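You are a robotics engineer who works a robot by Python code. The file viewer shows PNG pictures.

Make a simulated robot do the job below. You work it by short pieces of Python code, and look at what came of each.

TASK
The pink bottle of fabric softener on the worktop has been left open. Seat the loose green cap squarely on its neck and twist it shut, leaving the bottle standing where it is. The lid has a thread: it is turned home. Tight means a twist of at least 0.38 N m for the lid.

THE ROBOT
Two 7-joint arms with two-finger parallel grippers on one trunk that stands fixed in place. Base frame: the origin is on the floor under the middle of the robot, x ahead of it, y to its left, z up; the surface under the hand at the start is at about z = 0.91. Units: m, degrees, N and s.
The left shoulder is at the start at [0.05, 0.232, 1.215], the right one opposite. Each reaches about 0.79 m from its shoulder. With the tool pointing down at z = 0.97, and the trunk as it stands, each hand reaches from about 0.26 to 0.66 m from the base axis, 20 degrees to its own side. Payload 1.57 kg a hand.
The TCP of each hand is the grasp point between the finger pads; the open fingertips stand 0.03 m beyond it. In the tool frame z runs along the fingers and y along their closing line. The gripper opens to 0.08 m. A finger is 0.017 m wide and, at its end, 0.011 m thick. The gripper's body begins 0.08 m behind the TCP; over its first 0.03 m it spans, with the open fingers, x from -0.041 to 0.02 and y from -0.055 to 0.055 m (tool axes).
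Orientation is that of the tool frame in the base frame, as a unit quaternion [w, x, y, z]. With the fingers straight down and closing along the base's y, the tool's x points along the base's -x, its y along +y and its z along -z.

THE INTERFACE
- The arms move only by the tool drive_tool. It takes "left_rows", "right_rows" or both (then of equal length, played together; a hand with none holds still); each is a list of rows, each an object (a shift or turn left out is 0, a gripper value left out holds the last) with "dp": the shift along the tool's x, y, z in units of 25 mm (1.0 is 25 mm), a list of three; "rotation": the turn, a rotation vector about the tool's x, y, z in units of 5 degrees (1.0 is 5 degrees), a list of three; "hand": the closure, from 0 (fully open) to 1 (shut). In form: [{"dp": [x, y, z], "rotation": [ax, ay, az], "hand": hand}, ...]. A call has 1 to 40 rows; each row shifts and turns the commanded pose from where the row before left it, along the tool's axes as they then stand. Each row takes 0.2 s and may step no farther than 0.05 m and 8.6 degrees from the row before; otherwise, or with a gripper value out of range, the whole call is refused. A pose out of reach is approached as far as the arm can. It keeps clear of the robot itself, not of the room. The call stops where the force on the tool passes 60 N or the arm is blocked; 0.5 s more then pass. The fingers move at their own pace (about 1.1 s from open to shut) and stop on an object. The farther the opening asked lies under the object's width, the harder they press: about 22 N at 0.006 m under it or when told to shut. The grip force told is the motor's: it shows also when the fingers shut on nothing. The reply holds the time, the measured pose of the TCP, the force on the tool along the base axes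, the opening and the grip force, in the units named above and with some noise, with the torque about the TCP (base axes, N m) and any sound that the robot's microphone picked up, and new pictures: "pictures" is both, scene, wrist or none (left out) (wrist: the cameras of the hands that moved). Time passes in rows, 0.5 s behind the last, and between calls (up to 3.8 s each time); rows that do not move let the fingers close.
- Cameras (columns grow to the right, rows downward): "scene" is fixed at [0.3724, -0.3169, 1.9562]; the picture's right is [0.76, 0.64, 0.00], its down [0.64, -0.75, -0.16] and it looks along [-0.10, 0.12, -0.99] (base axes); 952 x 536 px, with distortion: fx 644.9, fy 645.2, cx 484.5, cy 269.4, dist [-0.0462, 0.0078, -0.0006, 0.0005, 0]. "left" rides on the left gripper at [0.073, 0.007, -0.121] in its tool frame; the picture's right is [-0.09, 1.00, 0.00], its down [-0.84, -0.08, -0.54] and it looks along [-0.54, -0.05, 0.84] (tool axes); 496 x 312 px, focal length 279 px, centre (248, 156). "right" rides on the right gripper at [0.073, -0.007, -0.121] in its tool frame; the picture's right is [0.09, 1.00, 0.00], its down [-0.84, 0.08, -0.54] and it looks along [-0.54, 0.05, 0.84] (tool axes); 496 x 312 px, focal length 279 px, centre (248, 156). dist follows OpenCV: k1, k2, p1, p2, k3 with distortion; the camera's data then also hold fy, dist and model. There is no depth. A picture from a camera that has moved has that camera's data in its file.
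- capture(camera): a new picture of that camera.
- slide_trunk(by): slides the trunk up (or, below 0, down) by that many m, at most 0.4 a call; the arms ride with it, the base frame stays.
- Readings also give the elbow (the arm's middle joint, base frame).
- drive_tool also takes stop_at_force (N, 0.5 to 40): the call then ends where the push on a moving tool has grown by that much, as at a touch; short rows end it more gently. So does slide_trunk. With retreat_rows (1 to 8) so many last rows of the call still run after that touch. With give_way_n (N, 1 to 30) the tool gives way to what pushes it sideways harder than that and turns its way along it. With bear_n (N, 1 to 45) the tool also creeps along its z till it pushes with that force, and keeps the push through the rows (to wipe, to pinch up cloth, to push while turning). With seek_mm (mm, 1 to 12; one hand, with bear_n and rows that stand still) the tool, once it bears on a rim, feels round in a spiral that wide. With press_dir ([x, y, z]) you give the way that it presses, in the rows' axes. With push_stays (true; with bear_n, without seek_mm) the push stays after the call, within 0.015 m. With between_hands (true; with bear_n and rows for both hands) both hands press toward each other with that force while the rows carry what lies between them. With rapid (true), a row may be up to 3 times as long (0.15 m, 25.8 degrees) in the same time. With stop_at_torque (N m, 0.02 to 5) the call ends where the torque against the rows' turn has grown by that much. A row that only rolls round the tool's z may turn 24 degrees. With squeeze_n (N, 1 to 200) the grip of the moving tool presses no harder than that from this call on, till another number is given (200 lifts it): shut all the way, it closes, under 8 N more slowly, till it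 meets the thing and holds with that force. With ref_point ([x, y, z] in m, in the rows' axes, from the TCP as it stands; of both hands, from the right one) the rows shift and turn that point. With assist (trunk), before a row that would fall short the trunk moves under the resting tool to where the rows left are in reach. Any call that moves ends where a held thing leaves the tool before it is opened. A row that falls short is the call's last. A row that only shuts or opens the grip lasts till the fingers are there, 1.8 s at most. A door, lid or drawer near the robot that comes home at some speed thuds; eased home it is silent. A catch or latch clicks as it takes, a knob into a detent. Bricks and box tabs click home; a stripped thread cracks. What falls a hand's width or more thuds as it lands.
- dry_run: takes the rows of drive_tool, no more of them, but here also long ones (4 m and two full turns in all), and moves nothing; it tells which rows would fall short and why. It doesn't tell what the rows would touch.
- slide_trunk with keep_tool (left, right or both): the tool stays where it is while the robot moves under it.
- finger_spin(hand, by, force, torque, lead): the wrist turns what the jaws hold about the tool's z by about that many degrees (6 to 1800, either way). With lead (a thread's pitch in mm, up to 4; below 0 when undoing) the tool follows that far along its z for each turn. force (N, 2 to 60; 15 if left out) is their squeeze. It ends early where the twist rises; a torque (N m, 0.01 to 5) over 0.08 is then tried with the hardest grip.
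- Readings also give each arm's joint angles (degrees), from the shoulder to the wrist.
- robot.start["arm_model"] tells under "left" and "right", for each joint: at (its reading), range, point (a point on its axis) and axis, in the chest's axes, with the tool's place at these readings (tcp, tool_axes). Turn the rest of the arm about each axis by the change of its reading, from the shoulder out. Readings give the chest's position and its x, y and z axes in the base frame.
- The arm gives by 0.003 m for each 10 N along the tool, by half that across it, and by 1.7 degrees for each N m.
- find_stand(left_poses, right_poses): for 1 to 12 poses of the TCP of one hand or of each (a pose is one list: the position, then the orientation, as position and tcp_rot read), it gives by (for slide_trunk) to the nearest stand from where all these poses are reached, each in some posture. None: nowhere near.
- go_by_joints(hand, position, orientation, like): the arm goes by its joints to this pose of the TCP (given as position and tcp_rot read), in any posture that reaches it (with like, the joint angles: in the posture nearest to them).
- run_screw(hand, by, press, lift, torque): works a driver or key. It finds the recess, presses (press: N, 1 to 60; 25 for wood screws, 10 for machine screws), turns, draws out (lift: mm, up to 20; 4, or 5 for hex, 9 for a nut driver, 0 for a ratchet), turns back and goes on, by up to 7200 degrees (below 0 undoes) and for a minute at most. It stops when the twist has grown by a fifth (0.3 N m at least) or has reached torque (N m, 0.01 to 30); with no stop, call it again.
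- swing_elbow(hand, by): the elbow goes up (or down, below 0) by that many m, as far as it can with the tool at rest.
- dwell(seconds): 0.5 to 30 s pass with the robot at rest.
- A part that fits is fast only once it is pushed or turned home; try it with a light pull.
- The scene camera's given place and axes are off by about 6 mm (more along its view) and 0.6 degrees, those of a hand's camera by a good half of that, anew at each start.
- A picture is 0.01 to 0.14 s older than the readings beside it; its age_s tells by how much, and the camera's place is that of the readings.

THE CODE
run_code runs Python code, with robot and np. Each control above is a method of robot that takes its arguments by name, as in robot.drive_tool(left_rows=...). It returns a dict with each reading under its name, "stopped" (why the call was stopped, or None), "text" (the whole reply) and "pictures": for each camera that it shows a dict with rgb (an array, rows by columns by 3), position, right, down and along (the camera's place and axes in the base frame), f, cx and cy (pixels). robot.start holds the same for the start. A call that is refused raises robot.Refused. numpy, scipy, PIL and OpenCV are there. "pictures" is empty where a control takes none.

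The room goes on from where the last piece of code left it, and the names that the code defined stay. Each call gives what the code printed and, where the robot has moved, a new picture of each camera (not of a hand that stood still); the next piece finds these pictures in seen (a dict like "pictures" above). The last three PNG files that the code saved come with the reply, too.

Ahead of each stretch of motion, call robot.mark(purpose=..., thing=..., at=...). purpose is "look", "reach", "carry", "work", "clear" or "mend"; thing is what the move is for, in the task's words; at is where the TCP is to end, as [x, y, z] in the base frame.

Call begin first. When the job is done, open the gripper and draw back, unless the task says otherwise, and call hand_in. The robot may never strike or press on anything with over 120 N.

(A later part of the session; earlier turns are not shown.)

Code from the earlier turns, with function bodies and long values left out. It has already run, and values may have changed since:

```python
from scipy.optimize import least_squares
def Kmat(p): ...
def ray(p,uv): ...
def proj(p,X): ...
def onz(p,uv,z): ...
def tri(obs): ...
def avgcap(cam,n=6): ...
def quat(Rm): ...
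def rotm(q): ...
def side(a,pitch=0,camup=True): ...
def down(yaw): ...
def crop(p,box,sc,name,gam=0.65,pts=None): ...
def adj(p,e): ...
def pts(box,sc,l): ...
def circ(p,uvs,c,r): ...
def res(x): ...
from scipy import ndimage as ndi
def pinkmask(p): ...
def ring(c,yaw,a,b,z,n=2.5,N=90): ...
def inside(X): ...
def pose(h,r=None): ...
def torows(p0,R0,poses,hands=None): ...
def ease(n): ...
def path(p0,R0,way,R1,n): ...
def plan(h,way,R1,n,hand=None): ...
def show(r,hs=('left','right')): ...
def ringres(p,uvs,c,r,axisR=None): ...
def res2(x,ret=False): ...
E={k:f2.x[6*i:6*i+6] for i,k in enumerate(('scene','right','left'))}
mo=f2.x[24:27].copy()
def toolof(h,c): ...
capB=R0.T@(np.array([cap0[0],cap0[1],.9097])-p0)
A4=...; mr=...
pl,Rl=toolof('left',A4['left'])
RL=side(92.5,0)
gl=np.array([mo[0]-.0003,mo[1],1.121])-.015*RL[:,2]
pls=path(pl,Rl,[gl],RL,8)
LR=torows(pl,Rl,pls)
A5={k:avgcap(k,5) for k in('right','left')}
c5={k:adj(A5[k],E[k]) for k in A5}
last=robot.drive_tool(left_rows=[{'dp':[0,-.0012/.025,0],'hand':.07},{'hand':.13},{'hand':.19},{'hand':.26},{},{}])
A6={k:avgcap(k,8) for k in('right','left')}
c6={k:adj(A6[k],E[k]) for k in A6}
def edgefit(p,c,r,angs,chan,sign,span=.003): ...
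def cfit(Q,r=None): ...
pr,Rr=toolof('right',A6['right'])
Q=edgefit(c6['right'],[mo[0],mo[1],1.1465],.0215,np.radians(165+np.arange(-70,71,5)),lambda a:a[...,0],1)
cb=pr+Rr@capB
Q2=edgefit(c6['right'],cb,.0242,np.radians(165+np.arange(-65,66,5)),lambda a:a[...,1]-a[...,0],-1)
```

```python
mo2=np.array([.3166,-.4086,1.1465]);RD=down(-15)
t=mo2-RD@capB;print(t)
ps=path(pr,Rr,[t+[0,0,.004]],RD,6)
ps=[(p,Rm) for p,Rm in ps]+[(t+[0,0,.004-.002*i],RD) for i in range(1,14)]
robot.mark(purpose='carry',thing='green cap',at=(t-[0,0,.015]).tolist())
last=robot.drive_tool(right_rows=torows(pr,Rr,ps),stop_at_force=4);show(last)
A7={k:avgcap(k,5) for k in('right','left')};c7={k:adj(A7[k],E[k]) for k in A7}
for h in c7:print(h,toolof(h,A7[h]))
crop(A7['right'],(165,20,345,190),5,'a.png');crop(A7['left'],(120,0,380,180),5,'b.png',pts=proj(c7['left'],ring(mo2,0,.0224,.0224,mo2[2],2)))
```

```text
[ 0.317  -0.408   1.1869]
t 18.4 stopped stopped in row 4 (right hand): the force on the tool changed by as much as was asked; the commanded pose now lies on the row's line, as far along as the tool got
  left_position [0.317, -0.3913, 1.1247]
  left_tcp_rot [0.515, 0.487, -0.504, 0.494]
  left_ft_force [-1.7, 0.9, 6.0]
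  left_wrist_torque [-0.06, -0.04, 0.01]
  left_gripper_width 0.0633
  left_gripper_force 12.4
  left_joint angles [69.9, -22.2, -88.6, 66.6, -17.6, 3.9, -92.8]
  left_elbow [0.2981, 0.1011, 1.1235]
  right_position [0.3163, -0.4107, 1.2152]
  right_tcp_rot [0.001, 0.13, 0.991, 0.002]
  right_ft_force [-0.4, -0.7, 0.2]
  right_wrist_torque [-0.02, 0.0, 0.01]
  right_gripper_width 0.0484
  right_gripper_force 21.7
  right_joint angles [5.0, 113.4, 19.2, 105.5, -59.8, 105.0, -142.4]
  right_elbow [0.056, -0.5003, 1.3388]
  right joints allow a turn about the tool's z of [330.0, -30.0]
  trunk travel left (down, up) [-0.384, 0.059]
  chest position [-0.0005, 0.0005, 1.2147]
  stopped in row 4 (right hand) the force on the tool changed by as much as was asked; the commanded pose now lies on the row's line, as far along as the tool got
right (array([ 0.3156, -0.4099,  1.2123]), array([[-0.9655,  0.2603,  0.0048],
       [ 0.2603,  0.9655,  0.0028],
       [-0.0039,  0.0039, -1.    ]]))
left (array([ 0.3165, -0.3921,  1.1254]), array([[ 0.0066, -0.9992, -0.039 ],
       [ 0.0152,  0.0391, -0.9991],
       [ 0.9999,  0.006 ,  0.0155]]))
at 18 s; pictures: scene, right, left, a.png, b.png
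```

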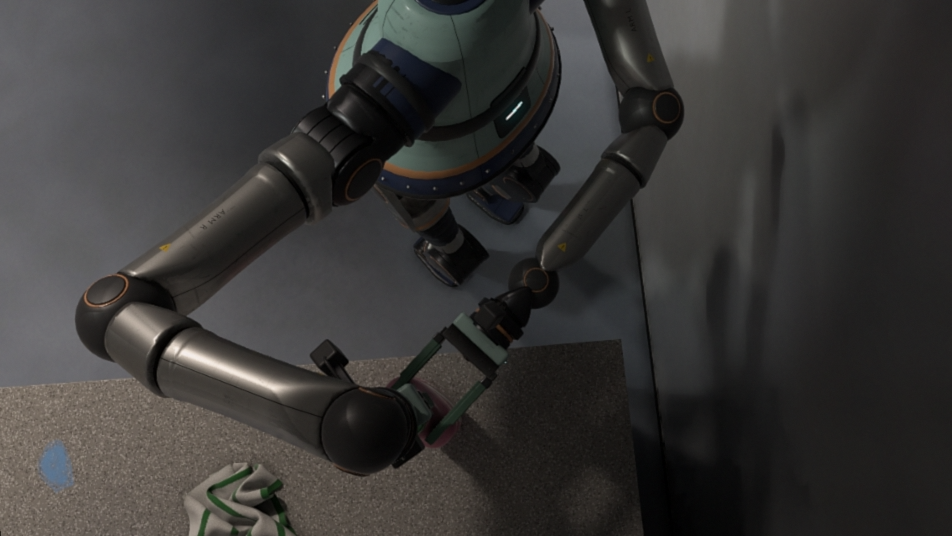

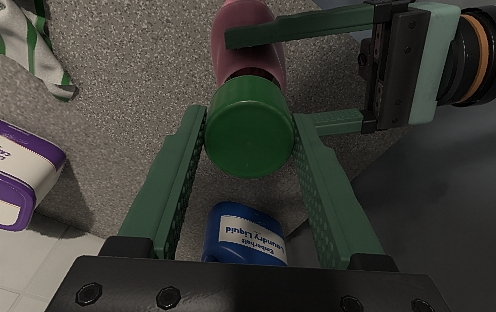

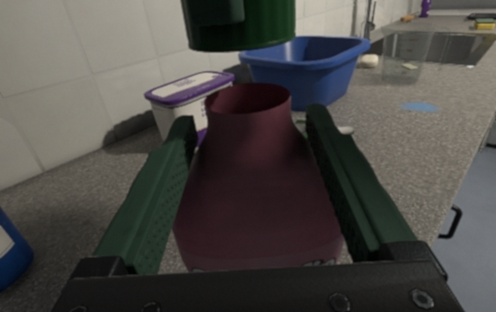

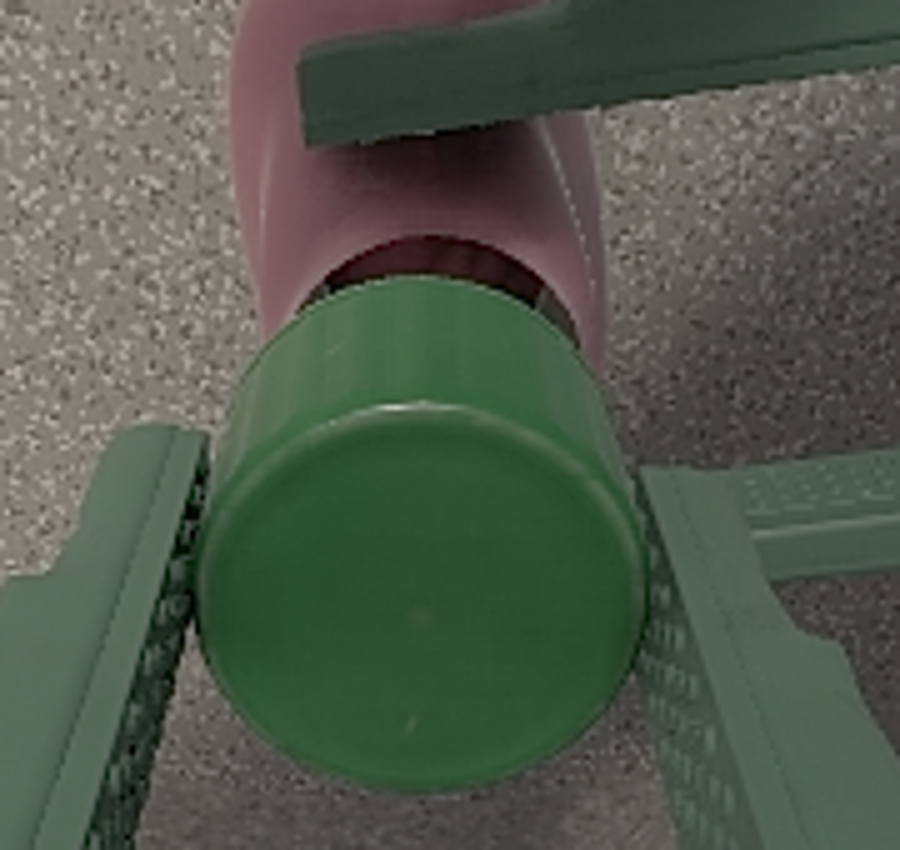

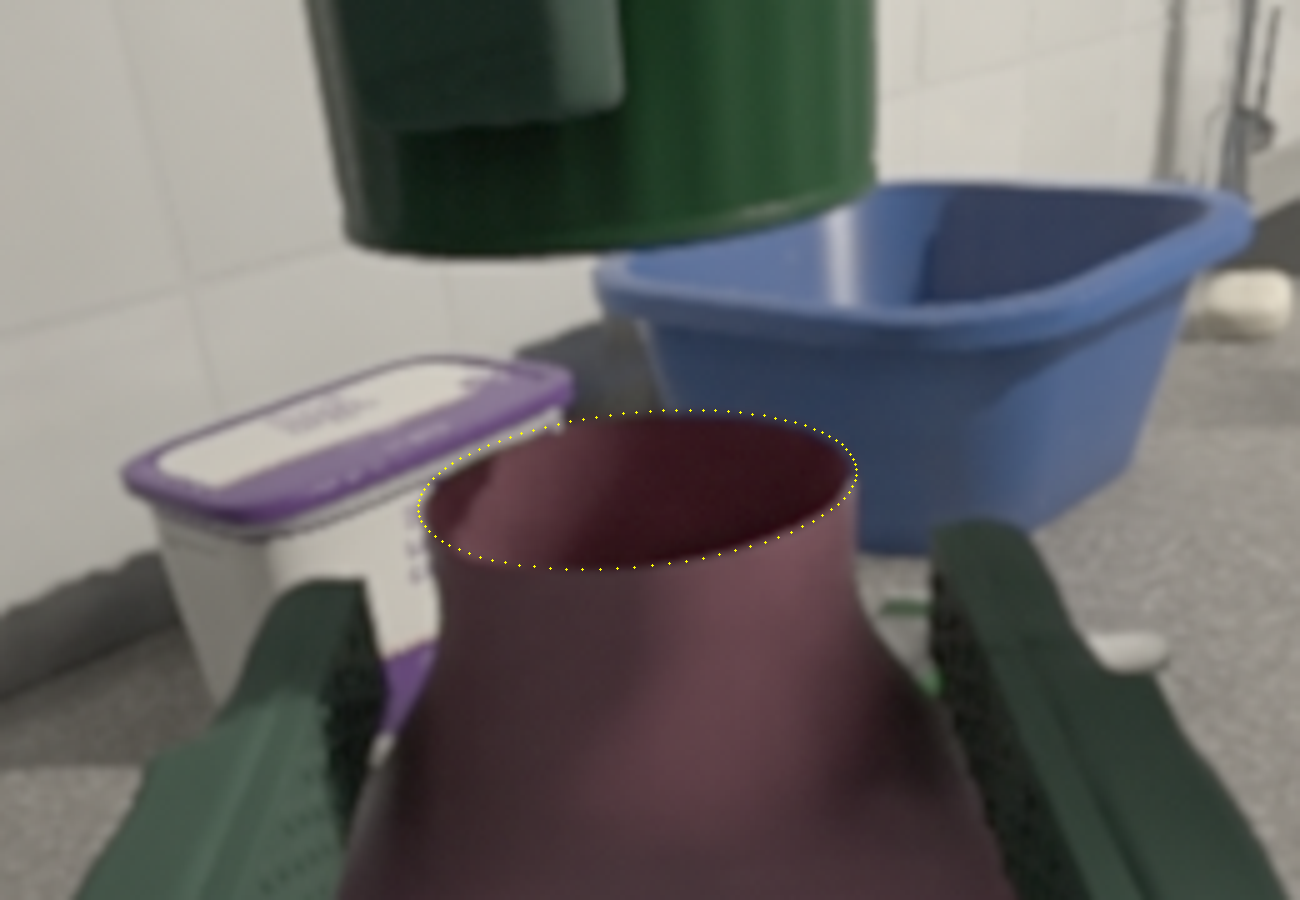

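```python
print(last['text'])
A7={k:avgcap(k,10) for k in('right','left')};c7={k:adj(A7[k],E[k]) for k in A7}
pr,Rr=toolof('right',A7['right']);print(pr,Rr,toolof('left',A7['left']))
Q=edgefit(c7['right'],mo2,.0215,np.radians(165+np.arange(-50,46,5)),lambda a:a[...,0],1)
print('mouth',cfit(Q),cfit(Q,.0217))
cb=pr+Rr@capB
Q2=edgefit(c7['right'],cb,.0242,np.radians(165+np.arange(-65,66,5)),lambda a:a[...,1]-a[...,0],-1)
print('cap',cb,cfit(Q2),cfit(Q2,.0242))
crop(A7['left'],(120,0,380,180),5,'b.png',pts=proj(c7['left'],np.r_[ring(mo2,0,.0224,.0224,mo2[2],2),ring(cb,0,.0244,.0244,cb[2],2)]))
```

```text
t: 18.4
left_position: [0.317, -0.3913, 1.1247]
left_tcp_rot: [0.515, 0.487, -0.504, 0.494]
left_ft_force: [-1.7, 0.9, 6.0]
left_wrist_torque: [-0.06, -0.04, 0.01]
left_gripper_width: 0.0633
left_gripper_force: 12.4
left_joint angles: [69.9, -22.2, -88.6, 66.6, -17.6, 3.9, -92.8]
left_elbow: [0.2981, 0.1011, 1.1235]
right_position: [0.3163, -0.4107, 1.2152]
right_tcp_rot: [0.001, 0.13, 0.991, 0.002]
right_ft_force: [-0.4, -0.7, 0.2]
right_wrist_torque: [-0.02, 0.0, 0.01]
right_gripper_width: 0.0484
right_gripper_force: 21.7
right_joint angles: [5.0, 113.4, 19.2, 105.5, -59.8, 105.0, -142.4]
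right_elbow: [0.056, -0.5003, 1.3388]
right joints allow a turn about the tool's z of: [330.0, -30.0]
trunk travel left (down, up): [-0.384, 0.059]
chest position: [-0.0005, 0.0005, 1.2147]
chest axes: [[1.0, 0.0, 0.0003], [0.0, 1.0, -0.0004], [-0.0003, 0.0004, 1.0]]
stopped in row 4 (right hand): the force on the tool changed by as much as was asked; the commanded pose now lies on the row's line, as far along as the tool got
[ 0.3156 -0.4099  1.2123] [[-0.9655  0.2603  0.0048]
 [ 0.2603  0.9655  0.0028]
 [-0.0039  0.0039 -1.    ]] (array([ 0.3165, -0.3921,  1.1254]), array([[ 0.0066, -0.9992, -0.039 ],
       [ 0.0152,  0.0391, -0.9991],
       [ 0.9999,  0.006 ,  0.0155]]))
mouth (array([ 0.3154, -0.4082,  0.0214]), np.float64(0.00011328417978815769)) (array([ 0.3157, -0.4083]), np.float64(0.00011842131108921585))
cap [ 0.3154 -0.4104  1.172 ] (array([ 0.3162, -0.4106,  0.0249]), np.float64(0.00011706663907571987)) (array([ 0.3154, -0.4104]), np.float64(0.00018988099751053827))
at 18 s; pictures: b.png
```

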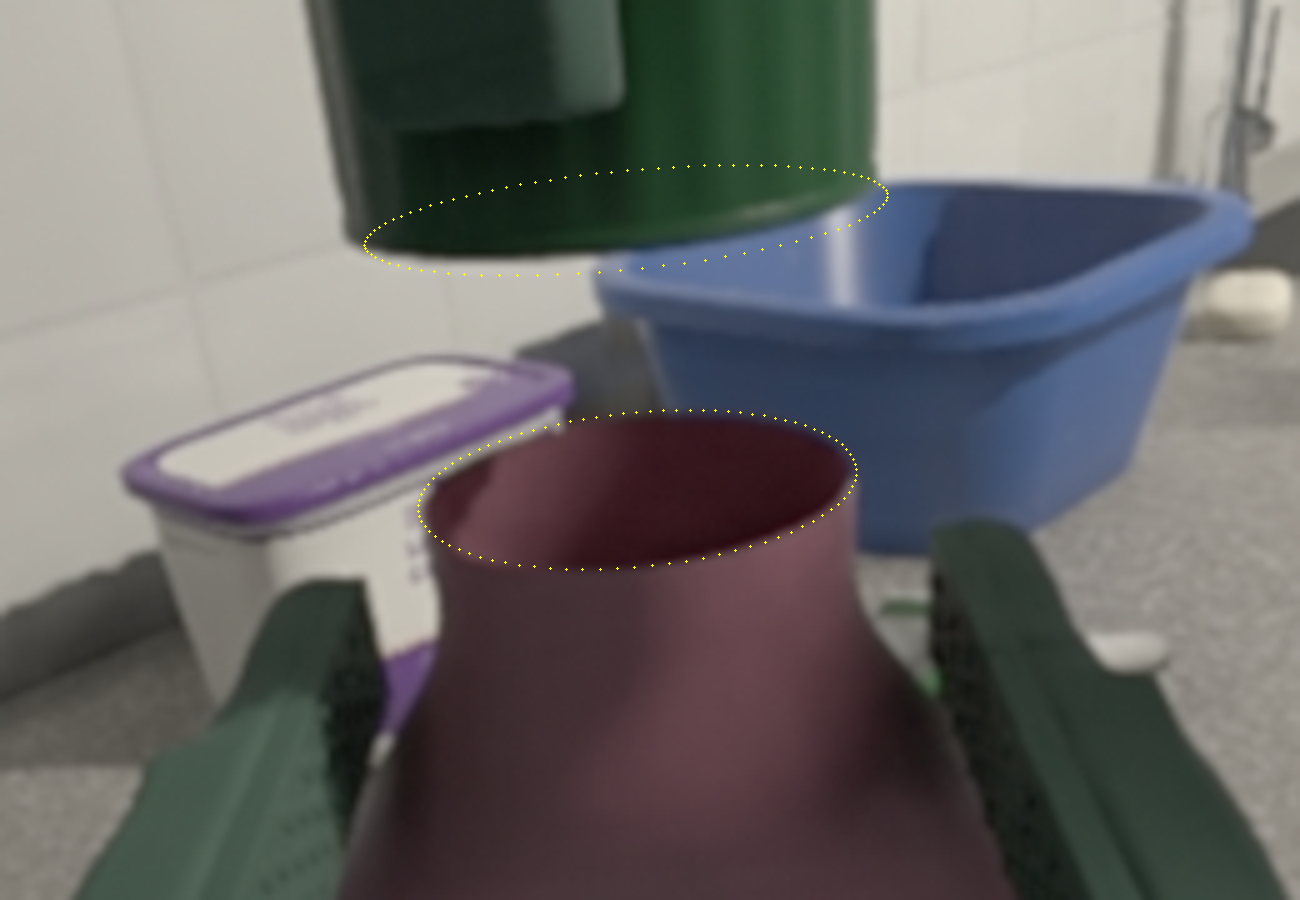

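```python
t=cb+[0,.002,0]-RD@capB;print(t)
ps=[(t+[0,0,-.0005],RD)]+[(t+[0,0,-.002*i],RD) for i in range(1,22)]
robot.mark(purpose='carry',thing='green cap',at=[.3166,-.4085,1.175])
last=robot.drive_tool(right_rows=torows(pr,Rr,ps),stop_at_force=5);show(last)
def look(n=3):
    global AA,cc,pr,Rr
    AA={k:avgcap(k,n) for k in('right','left')};cc={k:adj(AA[k],E[k]) for k in AA}
    pr,Rr=toolof('right',AA['right']);print(pr,Rr[:,2],'yaw',np.degrees(np.arctan2(-Rr[0,1],Rr[1,1])))
    crop(AA['right'],(165,20,345,190),5,'a.png');crop(AA['left'],(120,0,380,180),5,'b.png',pts=proj(cc['left'],ring(mo2,0,.0224,.0224,mo2[2],2)))
look()
```

```text
[ 0.3158 -0.4078  1.2123]
t 22.3 stopped stopped in row 17 (right hand): the force on the tool changed by as much as was asked; the commanded pose now lies on the row's line, as far along as the tool got
  left_position [0.3174, -0.3923, 1.1275]
  left_tcp_rot [0.516, 0.485, -0.503, 0.496]
  left_ft_force [0.3, 0.5, 2.6]
  left_wrist_torque [-0.02, -0.02, -0.03]
  left_gripper_width 0.0609
  left_gripper_force 6.1
  left_joint angles [69.8, -22.1, -88.4, 66.8, -17.8, 3.8, -92.9]
  left_elbow [0.2986, 0.103, 1.1259]
  right_position [0.3163, -0.4071, 1.1841]
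  right_tcp_rot [-0.003, 0.13, 0.992, 0.002]
  right_ft_force [-0.1, -0.7, -0.3]
  right_wrist_torque [-0.01, -0.03, 0.03]
  right_gripper_width 0.0484
  right_gripper_force 22.1
  right_joint angles [5.2, 110.1, 16.6, 109.4, -62.8, 103.0, -140.5]
  right_elbow [0.0606, -0.5072, 1.3231]
  right joints allow a turn about the tool's z of [330.0, -30.0]
  trunk travel left (down, up) [-0.384, 0.059]
  chest position [-0.0005, 0.0004, 1.2147]
  stopped in row 17 (right hand) the force on the tool changed by as much as was asked; the commanded pose now lies on the row's line, as far along as the tool got
[ 0.3163 -0.4073  1.1833] [-0.0059  0.0035 -1.    ] yaw -14.953324863220937
at 22 s; pictures: scene, right, left, a.png, b.png
```

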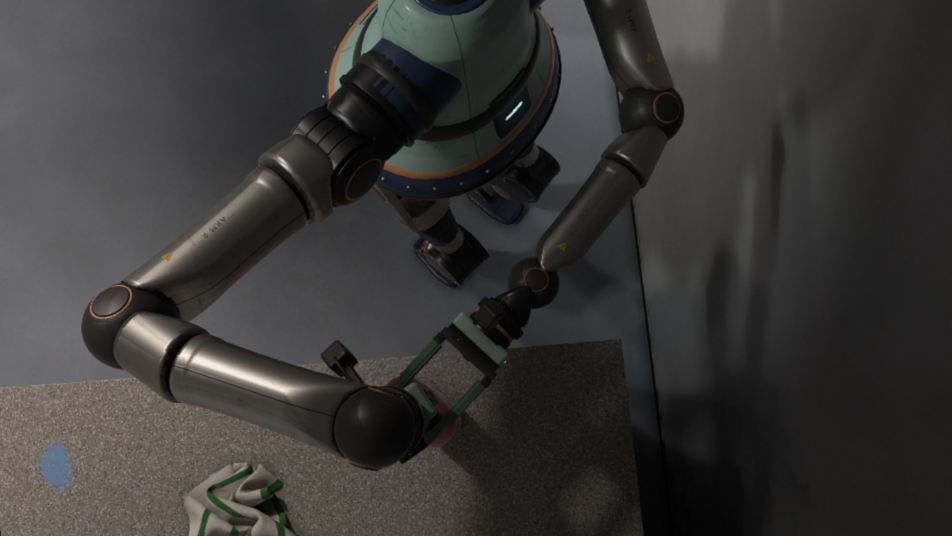

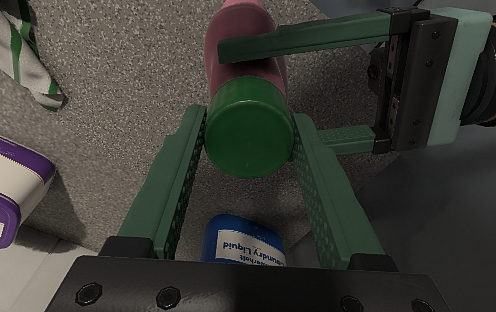

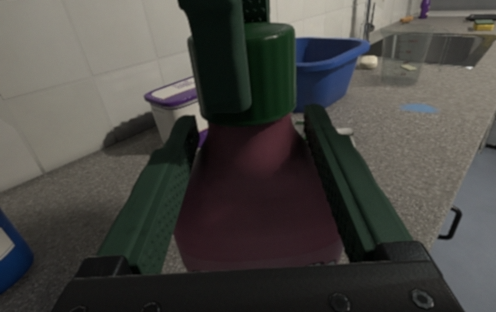

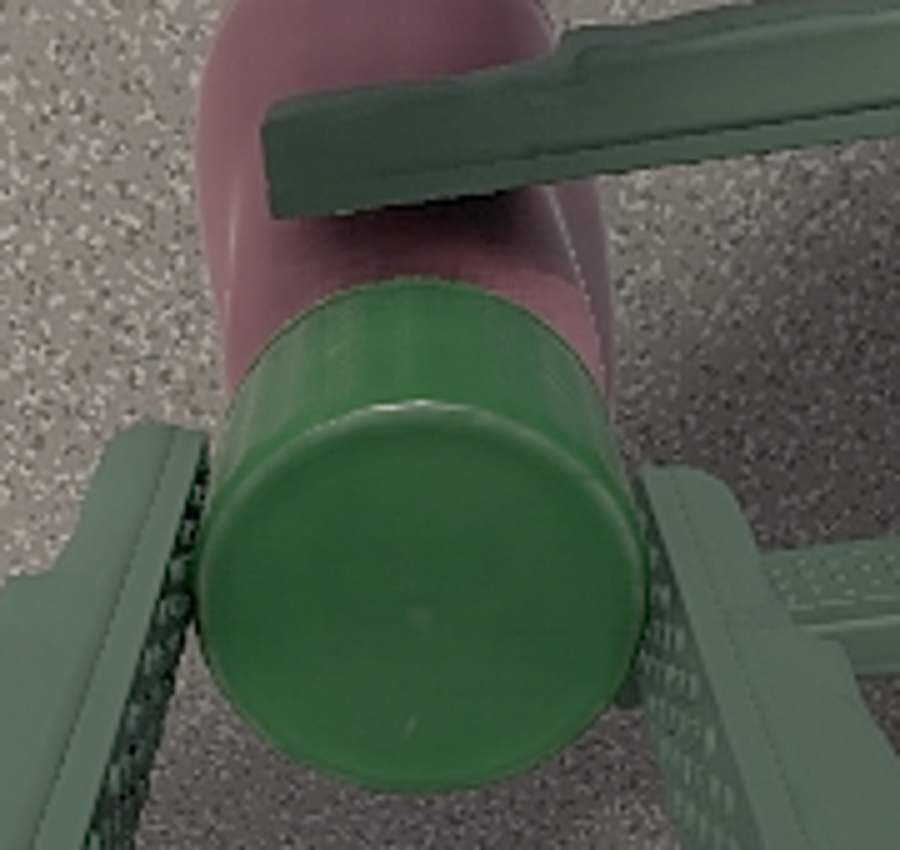

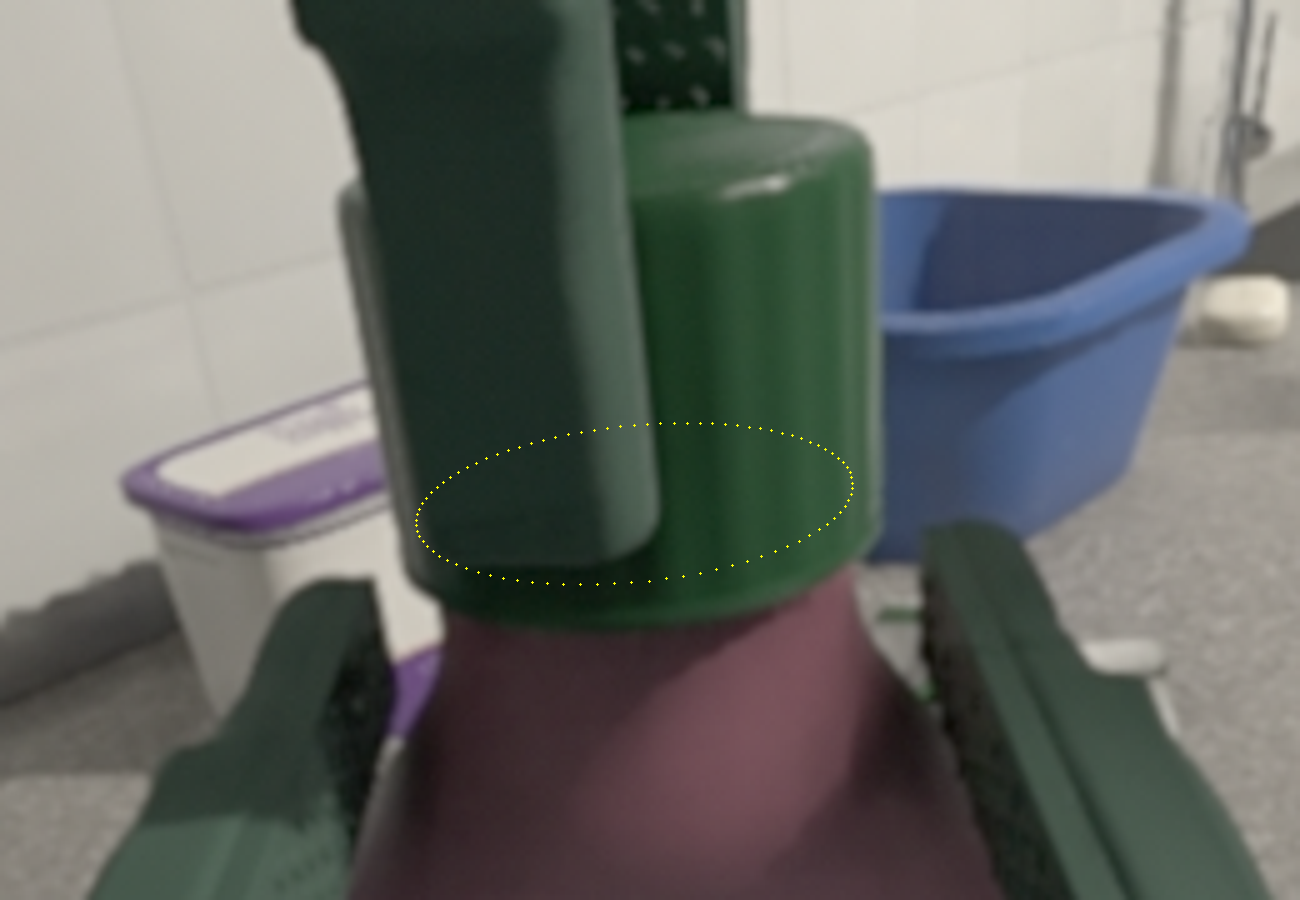

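```python
robot.mark(purpose='work',thing='pink bottle of fabric softener',at=[.317,-.392,1.123])
last=robot.drive_tool(left_rows=[{'dp':[-.002/.025,0,0],'hand':.32},{'dp':[-.002/.025,0,0],'hand':.38},{'dp':[-.001/.025,0,0]}]);show(last)
if last['stopped'] is None and abs(last['right_ft_force'][0])<4 and abs(last['right_ft_force'][1])<4:
    robot.mark(purpose='work',thing='green cap',at=[.3165,-.408,1.181])
    last=robot.drive_tool(right_rows=[{}]+[{'rotation':[0,0,8/5]}]*39,bear_n=7,stop_at_torque=.3);print(last['text'])
look()
```

```text
t 23.1 stopped None
  left_position [0.3173, -0.3922, 1.1274]
  left_tcp_rot [0.518, 0.482, -0.502, 0.497]
  left_ft_force [1.9, 3.0, 14.2]
  left_wrist_torque [-0.25, 0.06, -0.01]
  left_gripper_width 0.0603
  left_gripper_force 21.2
  left_joint angles [68.7, -22.3, -87.7, 66.4, -18.4, 4.4, -93.6]
  left_elbow [0.2979, 0.1017, 1.1182]
  right_position [0.3162, -0.407, 1.1841]
  right_tcp_rot [-0.003, 0.131, 0.991, 0.001]
  right_ft_force [0.0, -3.1, -2.2]
  right_wrist_torque [0.06, -0.08, 0.01]
  right_gripper_width 0.0484
  right_gripper_force 21.7
  right_joint angles [5.2, 110.0, 16.5, 109.4, -62.9, 103.0, -140.5]
  right_elbow [0.0606, -0.5072, 1.3231]
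  left joints allow a turn about the tool's z of [100.0, -350.0]
  trunk travel left (down, up) [-0.384, 0.059]
  chest position [-0.0005, 0.002, 1.2151]
t: 30.5
left_position: [0.3169, -0.3913, 1.1298]
left_tcp_rot: [0.518, 0.481, -0.5, 0.5]
left_ft_force: [1.0, 0.1, 8.1]
left_wrist_torque: [-0.11, 0.03, 0.1]
left_gripper_width: 0.0566
left_gripper_force: 12.8
left_joint angles: [68.7, -22.2, -87.3, 66.6, -18.6, 4.2, -93.7]
left_elbow: [0.2979, 0.1017, 1.1182]
right_position: [0.3182, -0.4073, 1.1813]
right_tcp_rot: [0.003, 0.711, -0.703, -0.001]
right_ft_force: [-0.3, -0.6, -0.6]
right_wrist_torque: [0.02, 0.01, -0.17]
right_gripper_width: 0.0484
right_gripper_force: 21.8
right_joint angles: [6.8, 146.1, -12.8, 109.8, -36.4, 73.7, 90.4]
right_elbow: [0.041, -0.3988, 1.4582]
right joints allow a turn about the tool's z of: [80.0, -290.0]
trunk travel left (down, up): [-0.384, 0.059]
chest position: [-0.0004, 0.0019, 1.2147]
chest axes: [[1.0, 0.0, 0.0004], [0.0, 1.0, -0.0007], [-0.0004, 0.0007, 1.0]]
stopped in row 35 (right hand): the torque grew by the amount asked; the commanded pose is now the measured one
[ 0.3185 -0.4073  1.1809] [-0.0066 -0.0012 -1.    ] yaw 90.52686154511618
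at 30 s; pictures: scene, right, left, a.png, b.png
```

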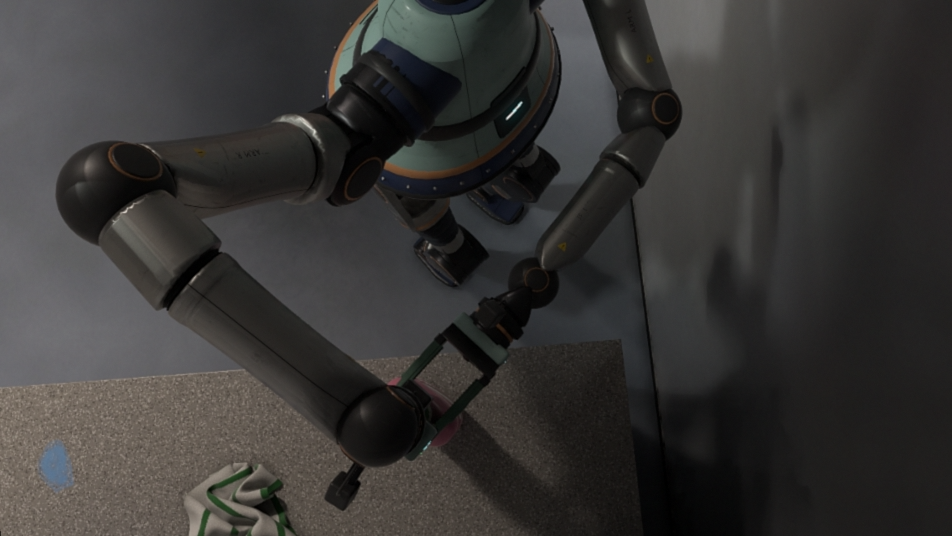

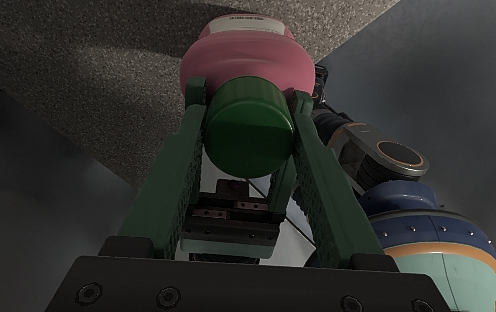

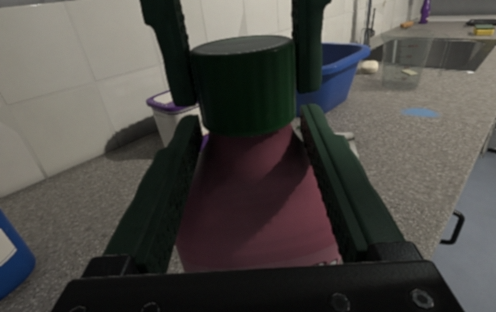

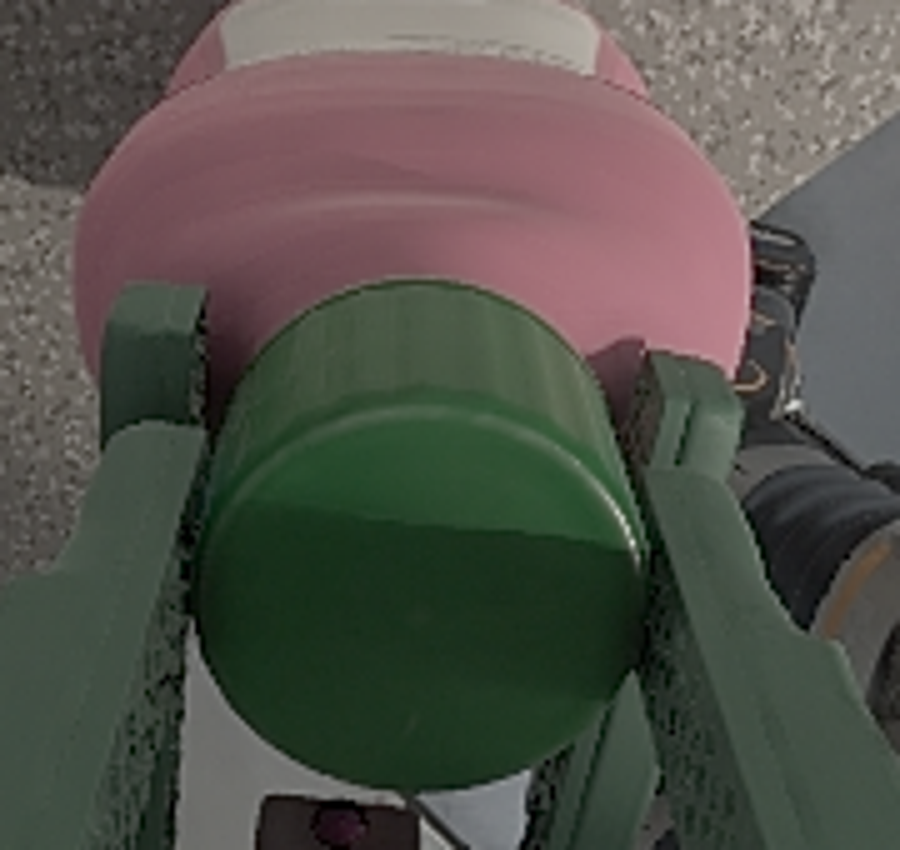

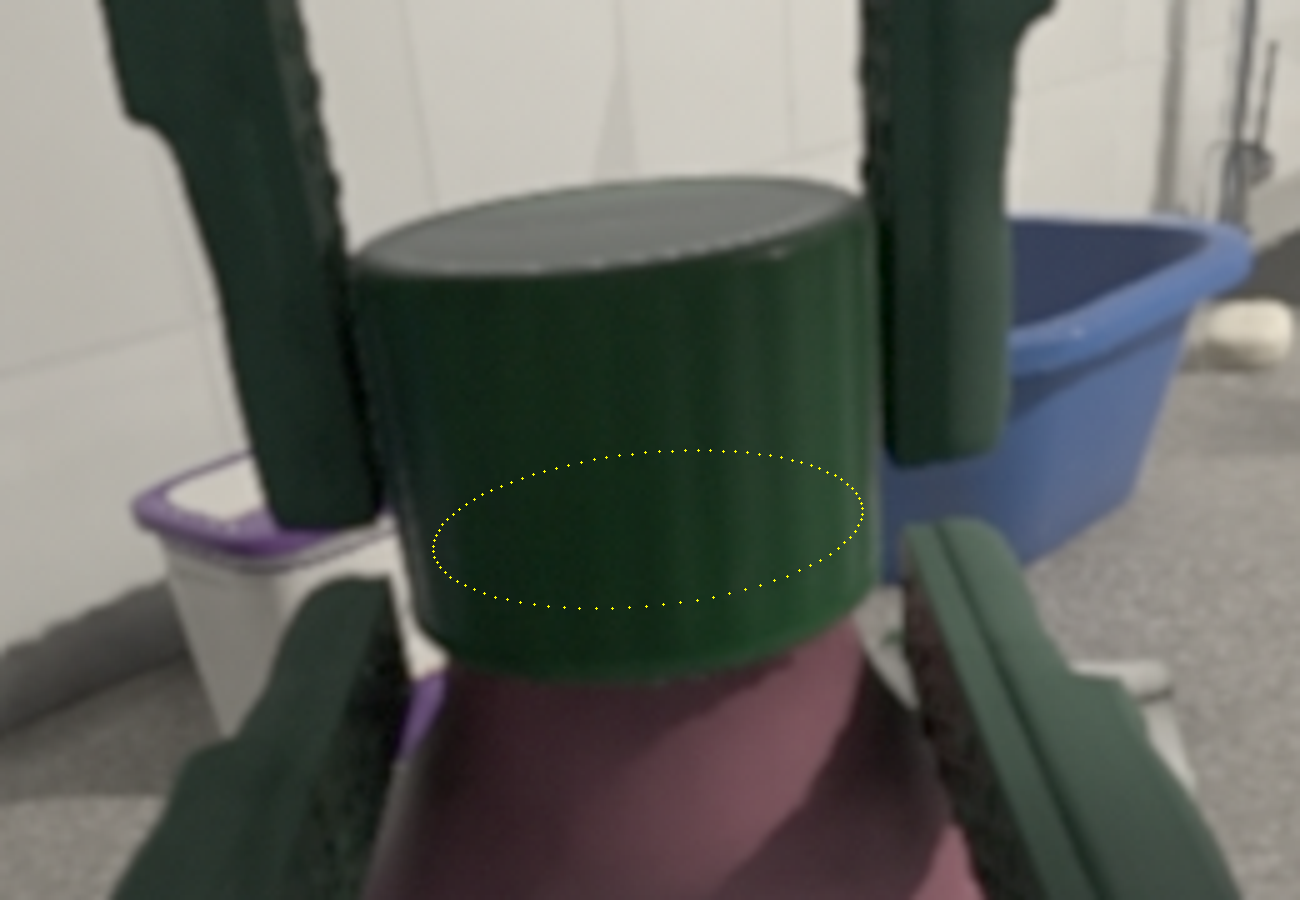

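```python
A8=AA
robot.mark(purpose='work',thing='green cap',at=[.3175,-.4075,1.181])
last=robot.drive_tool(right_rows=[{'rotation':[0,0,1.25/5]}]*10,bear_n=8,stop_at_torque=.72);print(last['text'])
look()
```

```text
t: 34.0
left_position: [0.3162, -0.39, 1.1329]
left_tcp_rot: [0.521, 0.477, -0.502, 0.499]
left_ft_force: [0.9, 0.9, 12.2]
left_wrist_torque: [-0.21, 0.02, -0.29]
left_gripper_width: 0.0527
left_gripper_force: 9.7
left_joint angles: [69.1, -22.4, -87.1, 66.0, -18.5, 5.3, -93.6]
left_elbow: [0.2999, 0.1043, 1.1208]
right_position: [0.3178, -0.407, 1.1813]
right_tcp_rot: [-0.004, -0.642, 0.767, 0.005]
right_ft_force: [-1.4, 0.8, 7.6]
right_wrist_torque: [0.04, 0.1, 0.51]
right_gripper_width: 0.0487
right_gripper_force: 22.2
right_joint angles: [5.9, 147.7, -13.9, 109.4, -34.4, 72.9, 99.2]
right_elbow: [0.0424, -0.3907, 1.463]
right joints allow a turn about the tool's z of: [70.0, -300.0]
trunk travel left (down, up): [-0.384, 0.059]
chest position: [-0.001, 0.0025, 1.215]
chest axes: [[1.0, 0.0, 0.0011], [0.0, 1.0, -0.0014], [-0.0011, 0.0014, 1.0]]
[ 0.3154 -0.4069  1.1802] [-0.0125  0.0048 -0.9999] yaw 79.84735475582809
at 34 s; pictures: scene, right, left, a.png, b.png
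```

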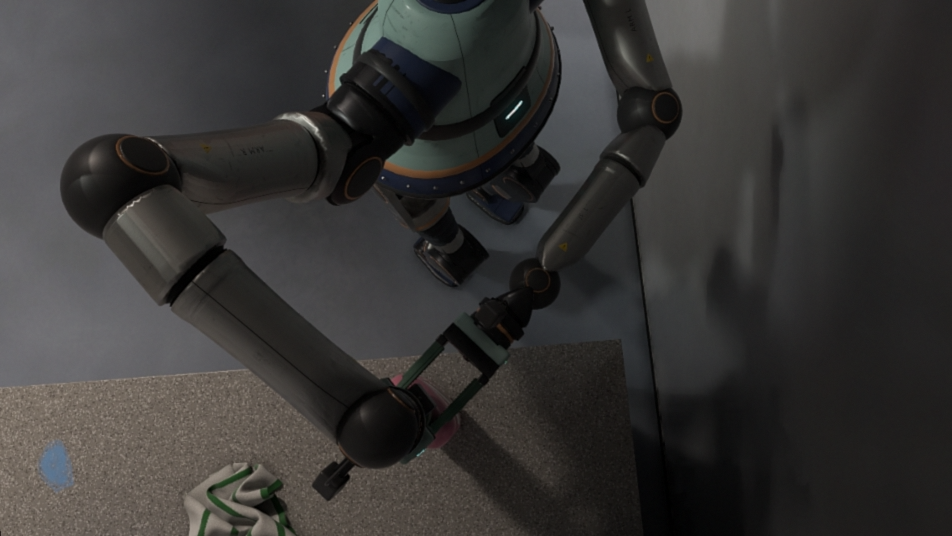

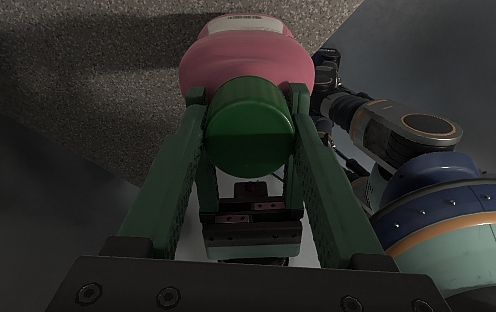

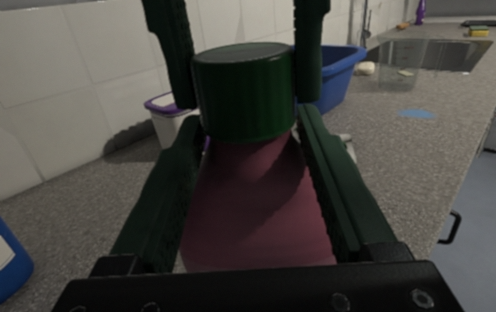

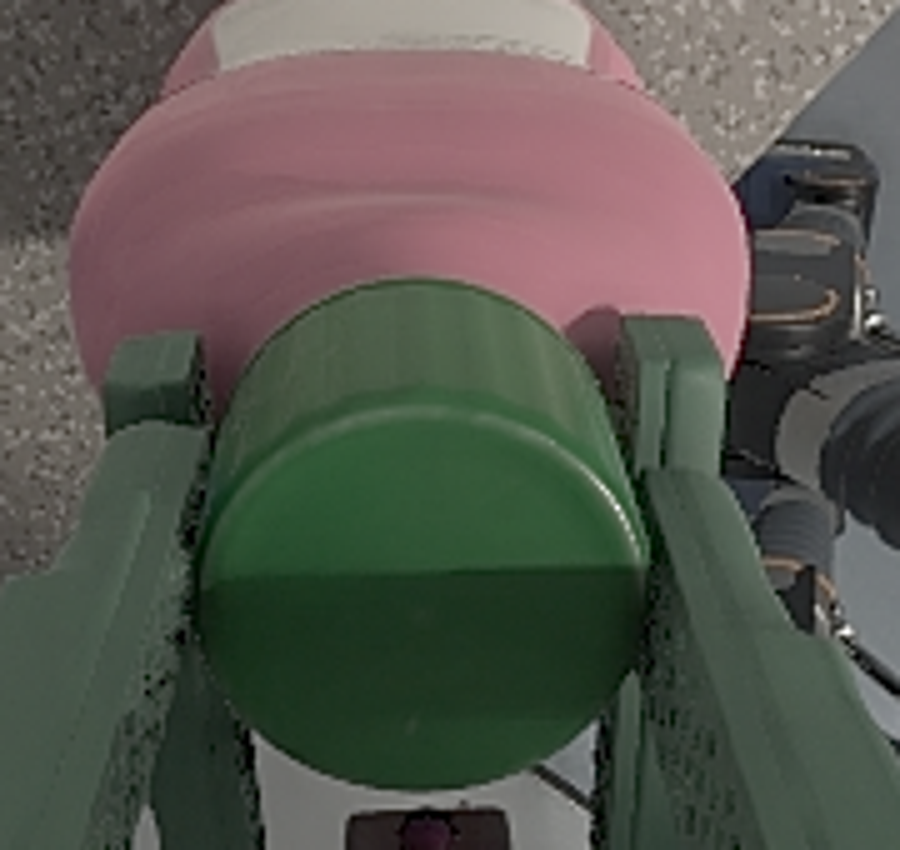

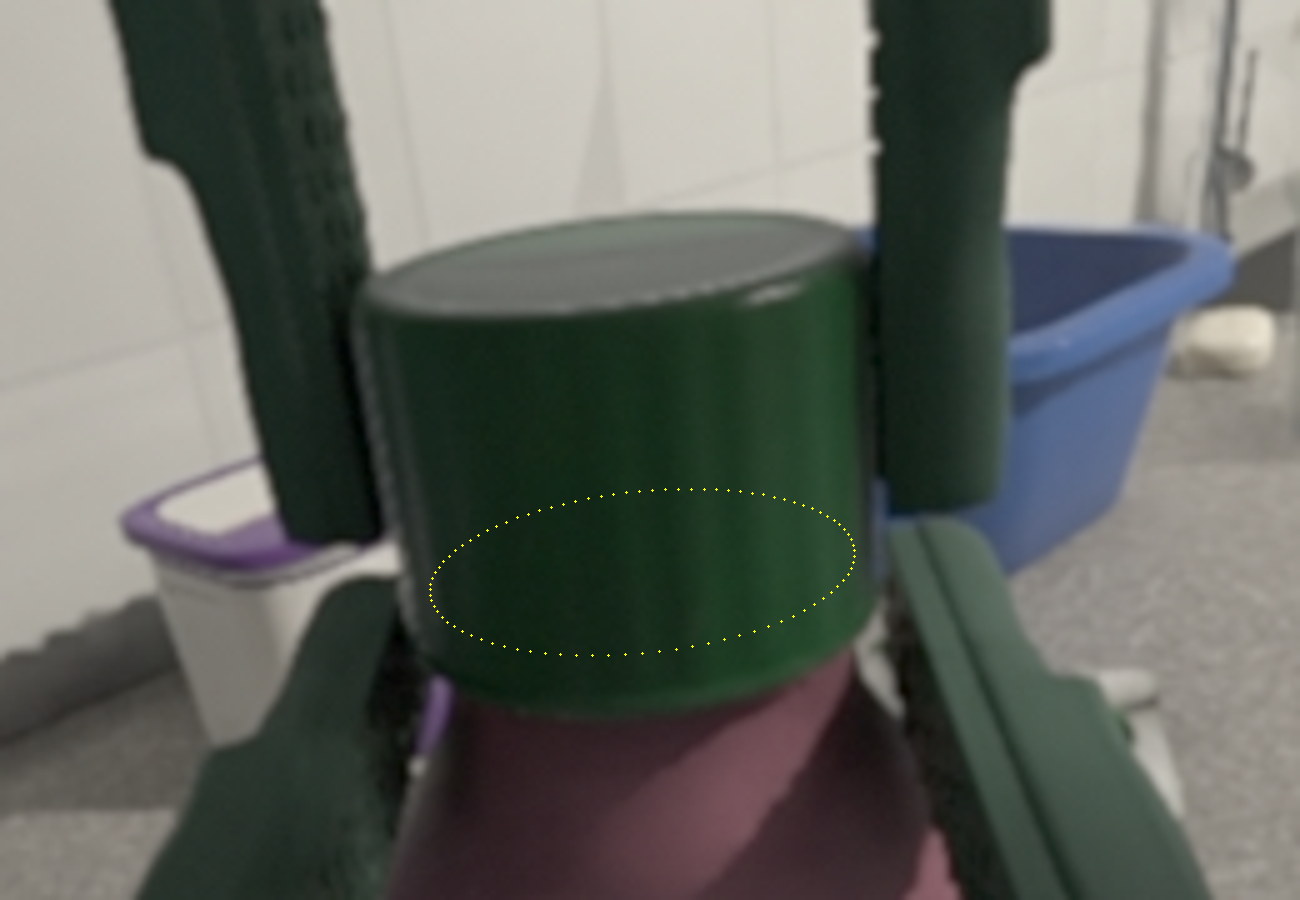

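```python
A9=AA
last=robot.dwell(seconds=.5);print(last['text'])
```

```text
t: 34.5
left_position: [0.3162, -0.39, 1.1329]
left_tcp_rot: [0.522, 0.476, -0.503, 0.498]
left_ft_force: [1.0, 0.6, 12.4]
left_mean force: [1.16, 0.78, 12.19]
left_wrist_torque: [-0.18, 0.01, -0.24]
left_gripper_width: 0.0527
left_gripper_force: 10.0
left_joint angles: [69.1, -22.4, -87.1, 66.1, -18.5, 5.2, -93.5]
left_elbow: [0.2999, 0.1043, 1.1208]
right_position: [0.3178, -0.4069, 1.1813]
right_tcp_rot: [-0.004, -0.641, 0.767, 0.005]
right_ft_force: [-1.9, 0.2, 6.7]
right_mean force: [-1.49, 0.23, 7.84]
right_wrist_torque: [0.13, 0.12, 0.43]
right_gripper_width: 0.0487
right_gripper_force: 22.0
right_joint angles: [6.3, 146.6, -13.2, 109.4, -35.5, 73.7, 100.3]
right_elbow: [0.0457, -0.3969, 1.4582]
trunk travel left (down, up): [-0.384, 0.059]
chest position: [-0.0017, 0.001, 1.215]
chest axes: [[1.0, 0.0, 0.0011], [0.0, 1.0, -0.0014], [-0.0011, 0.0014, 1.0]]
at 34 s; pictures: scene
```

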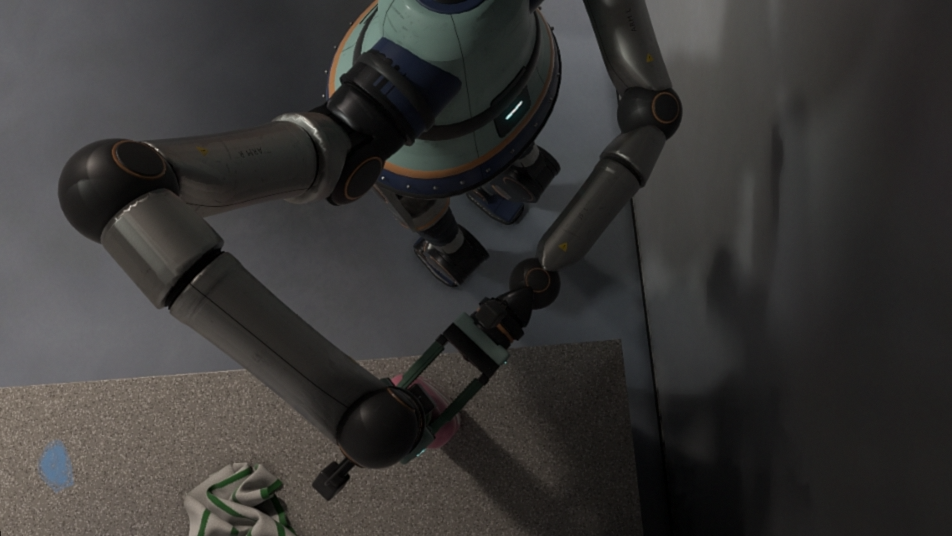

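```python
robot.mark(purpose='work',thing='green cap',at=[.3178,-.407,1.183])
last=robot.drive_tool(right_rows=[{'dp':[0,0,-.0014/.025]}]*3);print(last['text'])
look()
```

```text
t: 35.5
left_position: [0.3162, -0.3905, 1.1329]
left_tcp_rot: [0.522, 0.477, -0.503, 0.498]
left_ft_force: [0.2, 1.9, 12.5]
left_wrist_torque: [-0.15, -0.01, -0.27]
left_gripper_width: 0.0526
left_gripper_force: 10.6
left_joint angles: [69.3, -22.4, -87.1, 66.2, -18.4, 5.2, -93.4]
left_elbow: [0.2987, 0.102, 1.1174]
right_position: [0.3179, -0.4073, 1.1813]
right_tcp_rot: [-0.004, -0.637, 0.77, 0.005]
right_ft_force: [-1.2, -0.3, -4.0]
right_wrist_torque: [0.21, 0.16, 0.35]
right_gripper_width: 0.0487
right_gripper_force: 21.6
right_joint angles: [7.5, 142.2, -10.5, 109.4, -39.6, 76.6, 104.7]
right_elbow: [0.0377, -0.4131, 1.4478]
right joints allow a turn about the tool's z of: [70.0, -300.0]
trunk travel left (down, up): [-0.383, 0.06]
chest position: [-0.0002, 0.001, 1.2133]
chest axes: [[1.0, 0.0, 0.0005], [0.0, 1.0, -0.0008], [-0.0005, 0.0008, 1.0]]
[ 0.3166 -0.4066  1.18  ] [-0.0133  0.0057 -0.9999] yaw 79.1312633413781
at 35 s; pictures: scene, a.png, b.png
```

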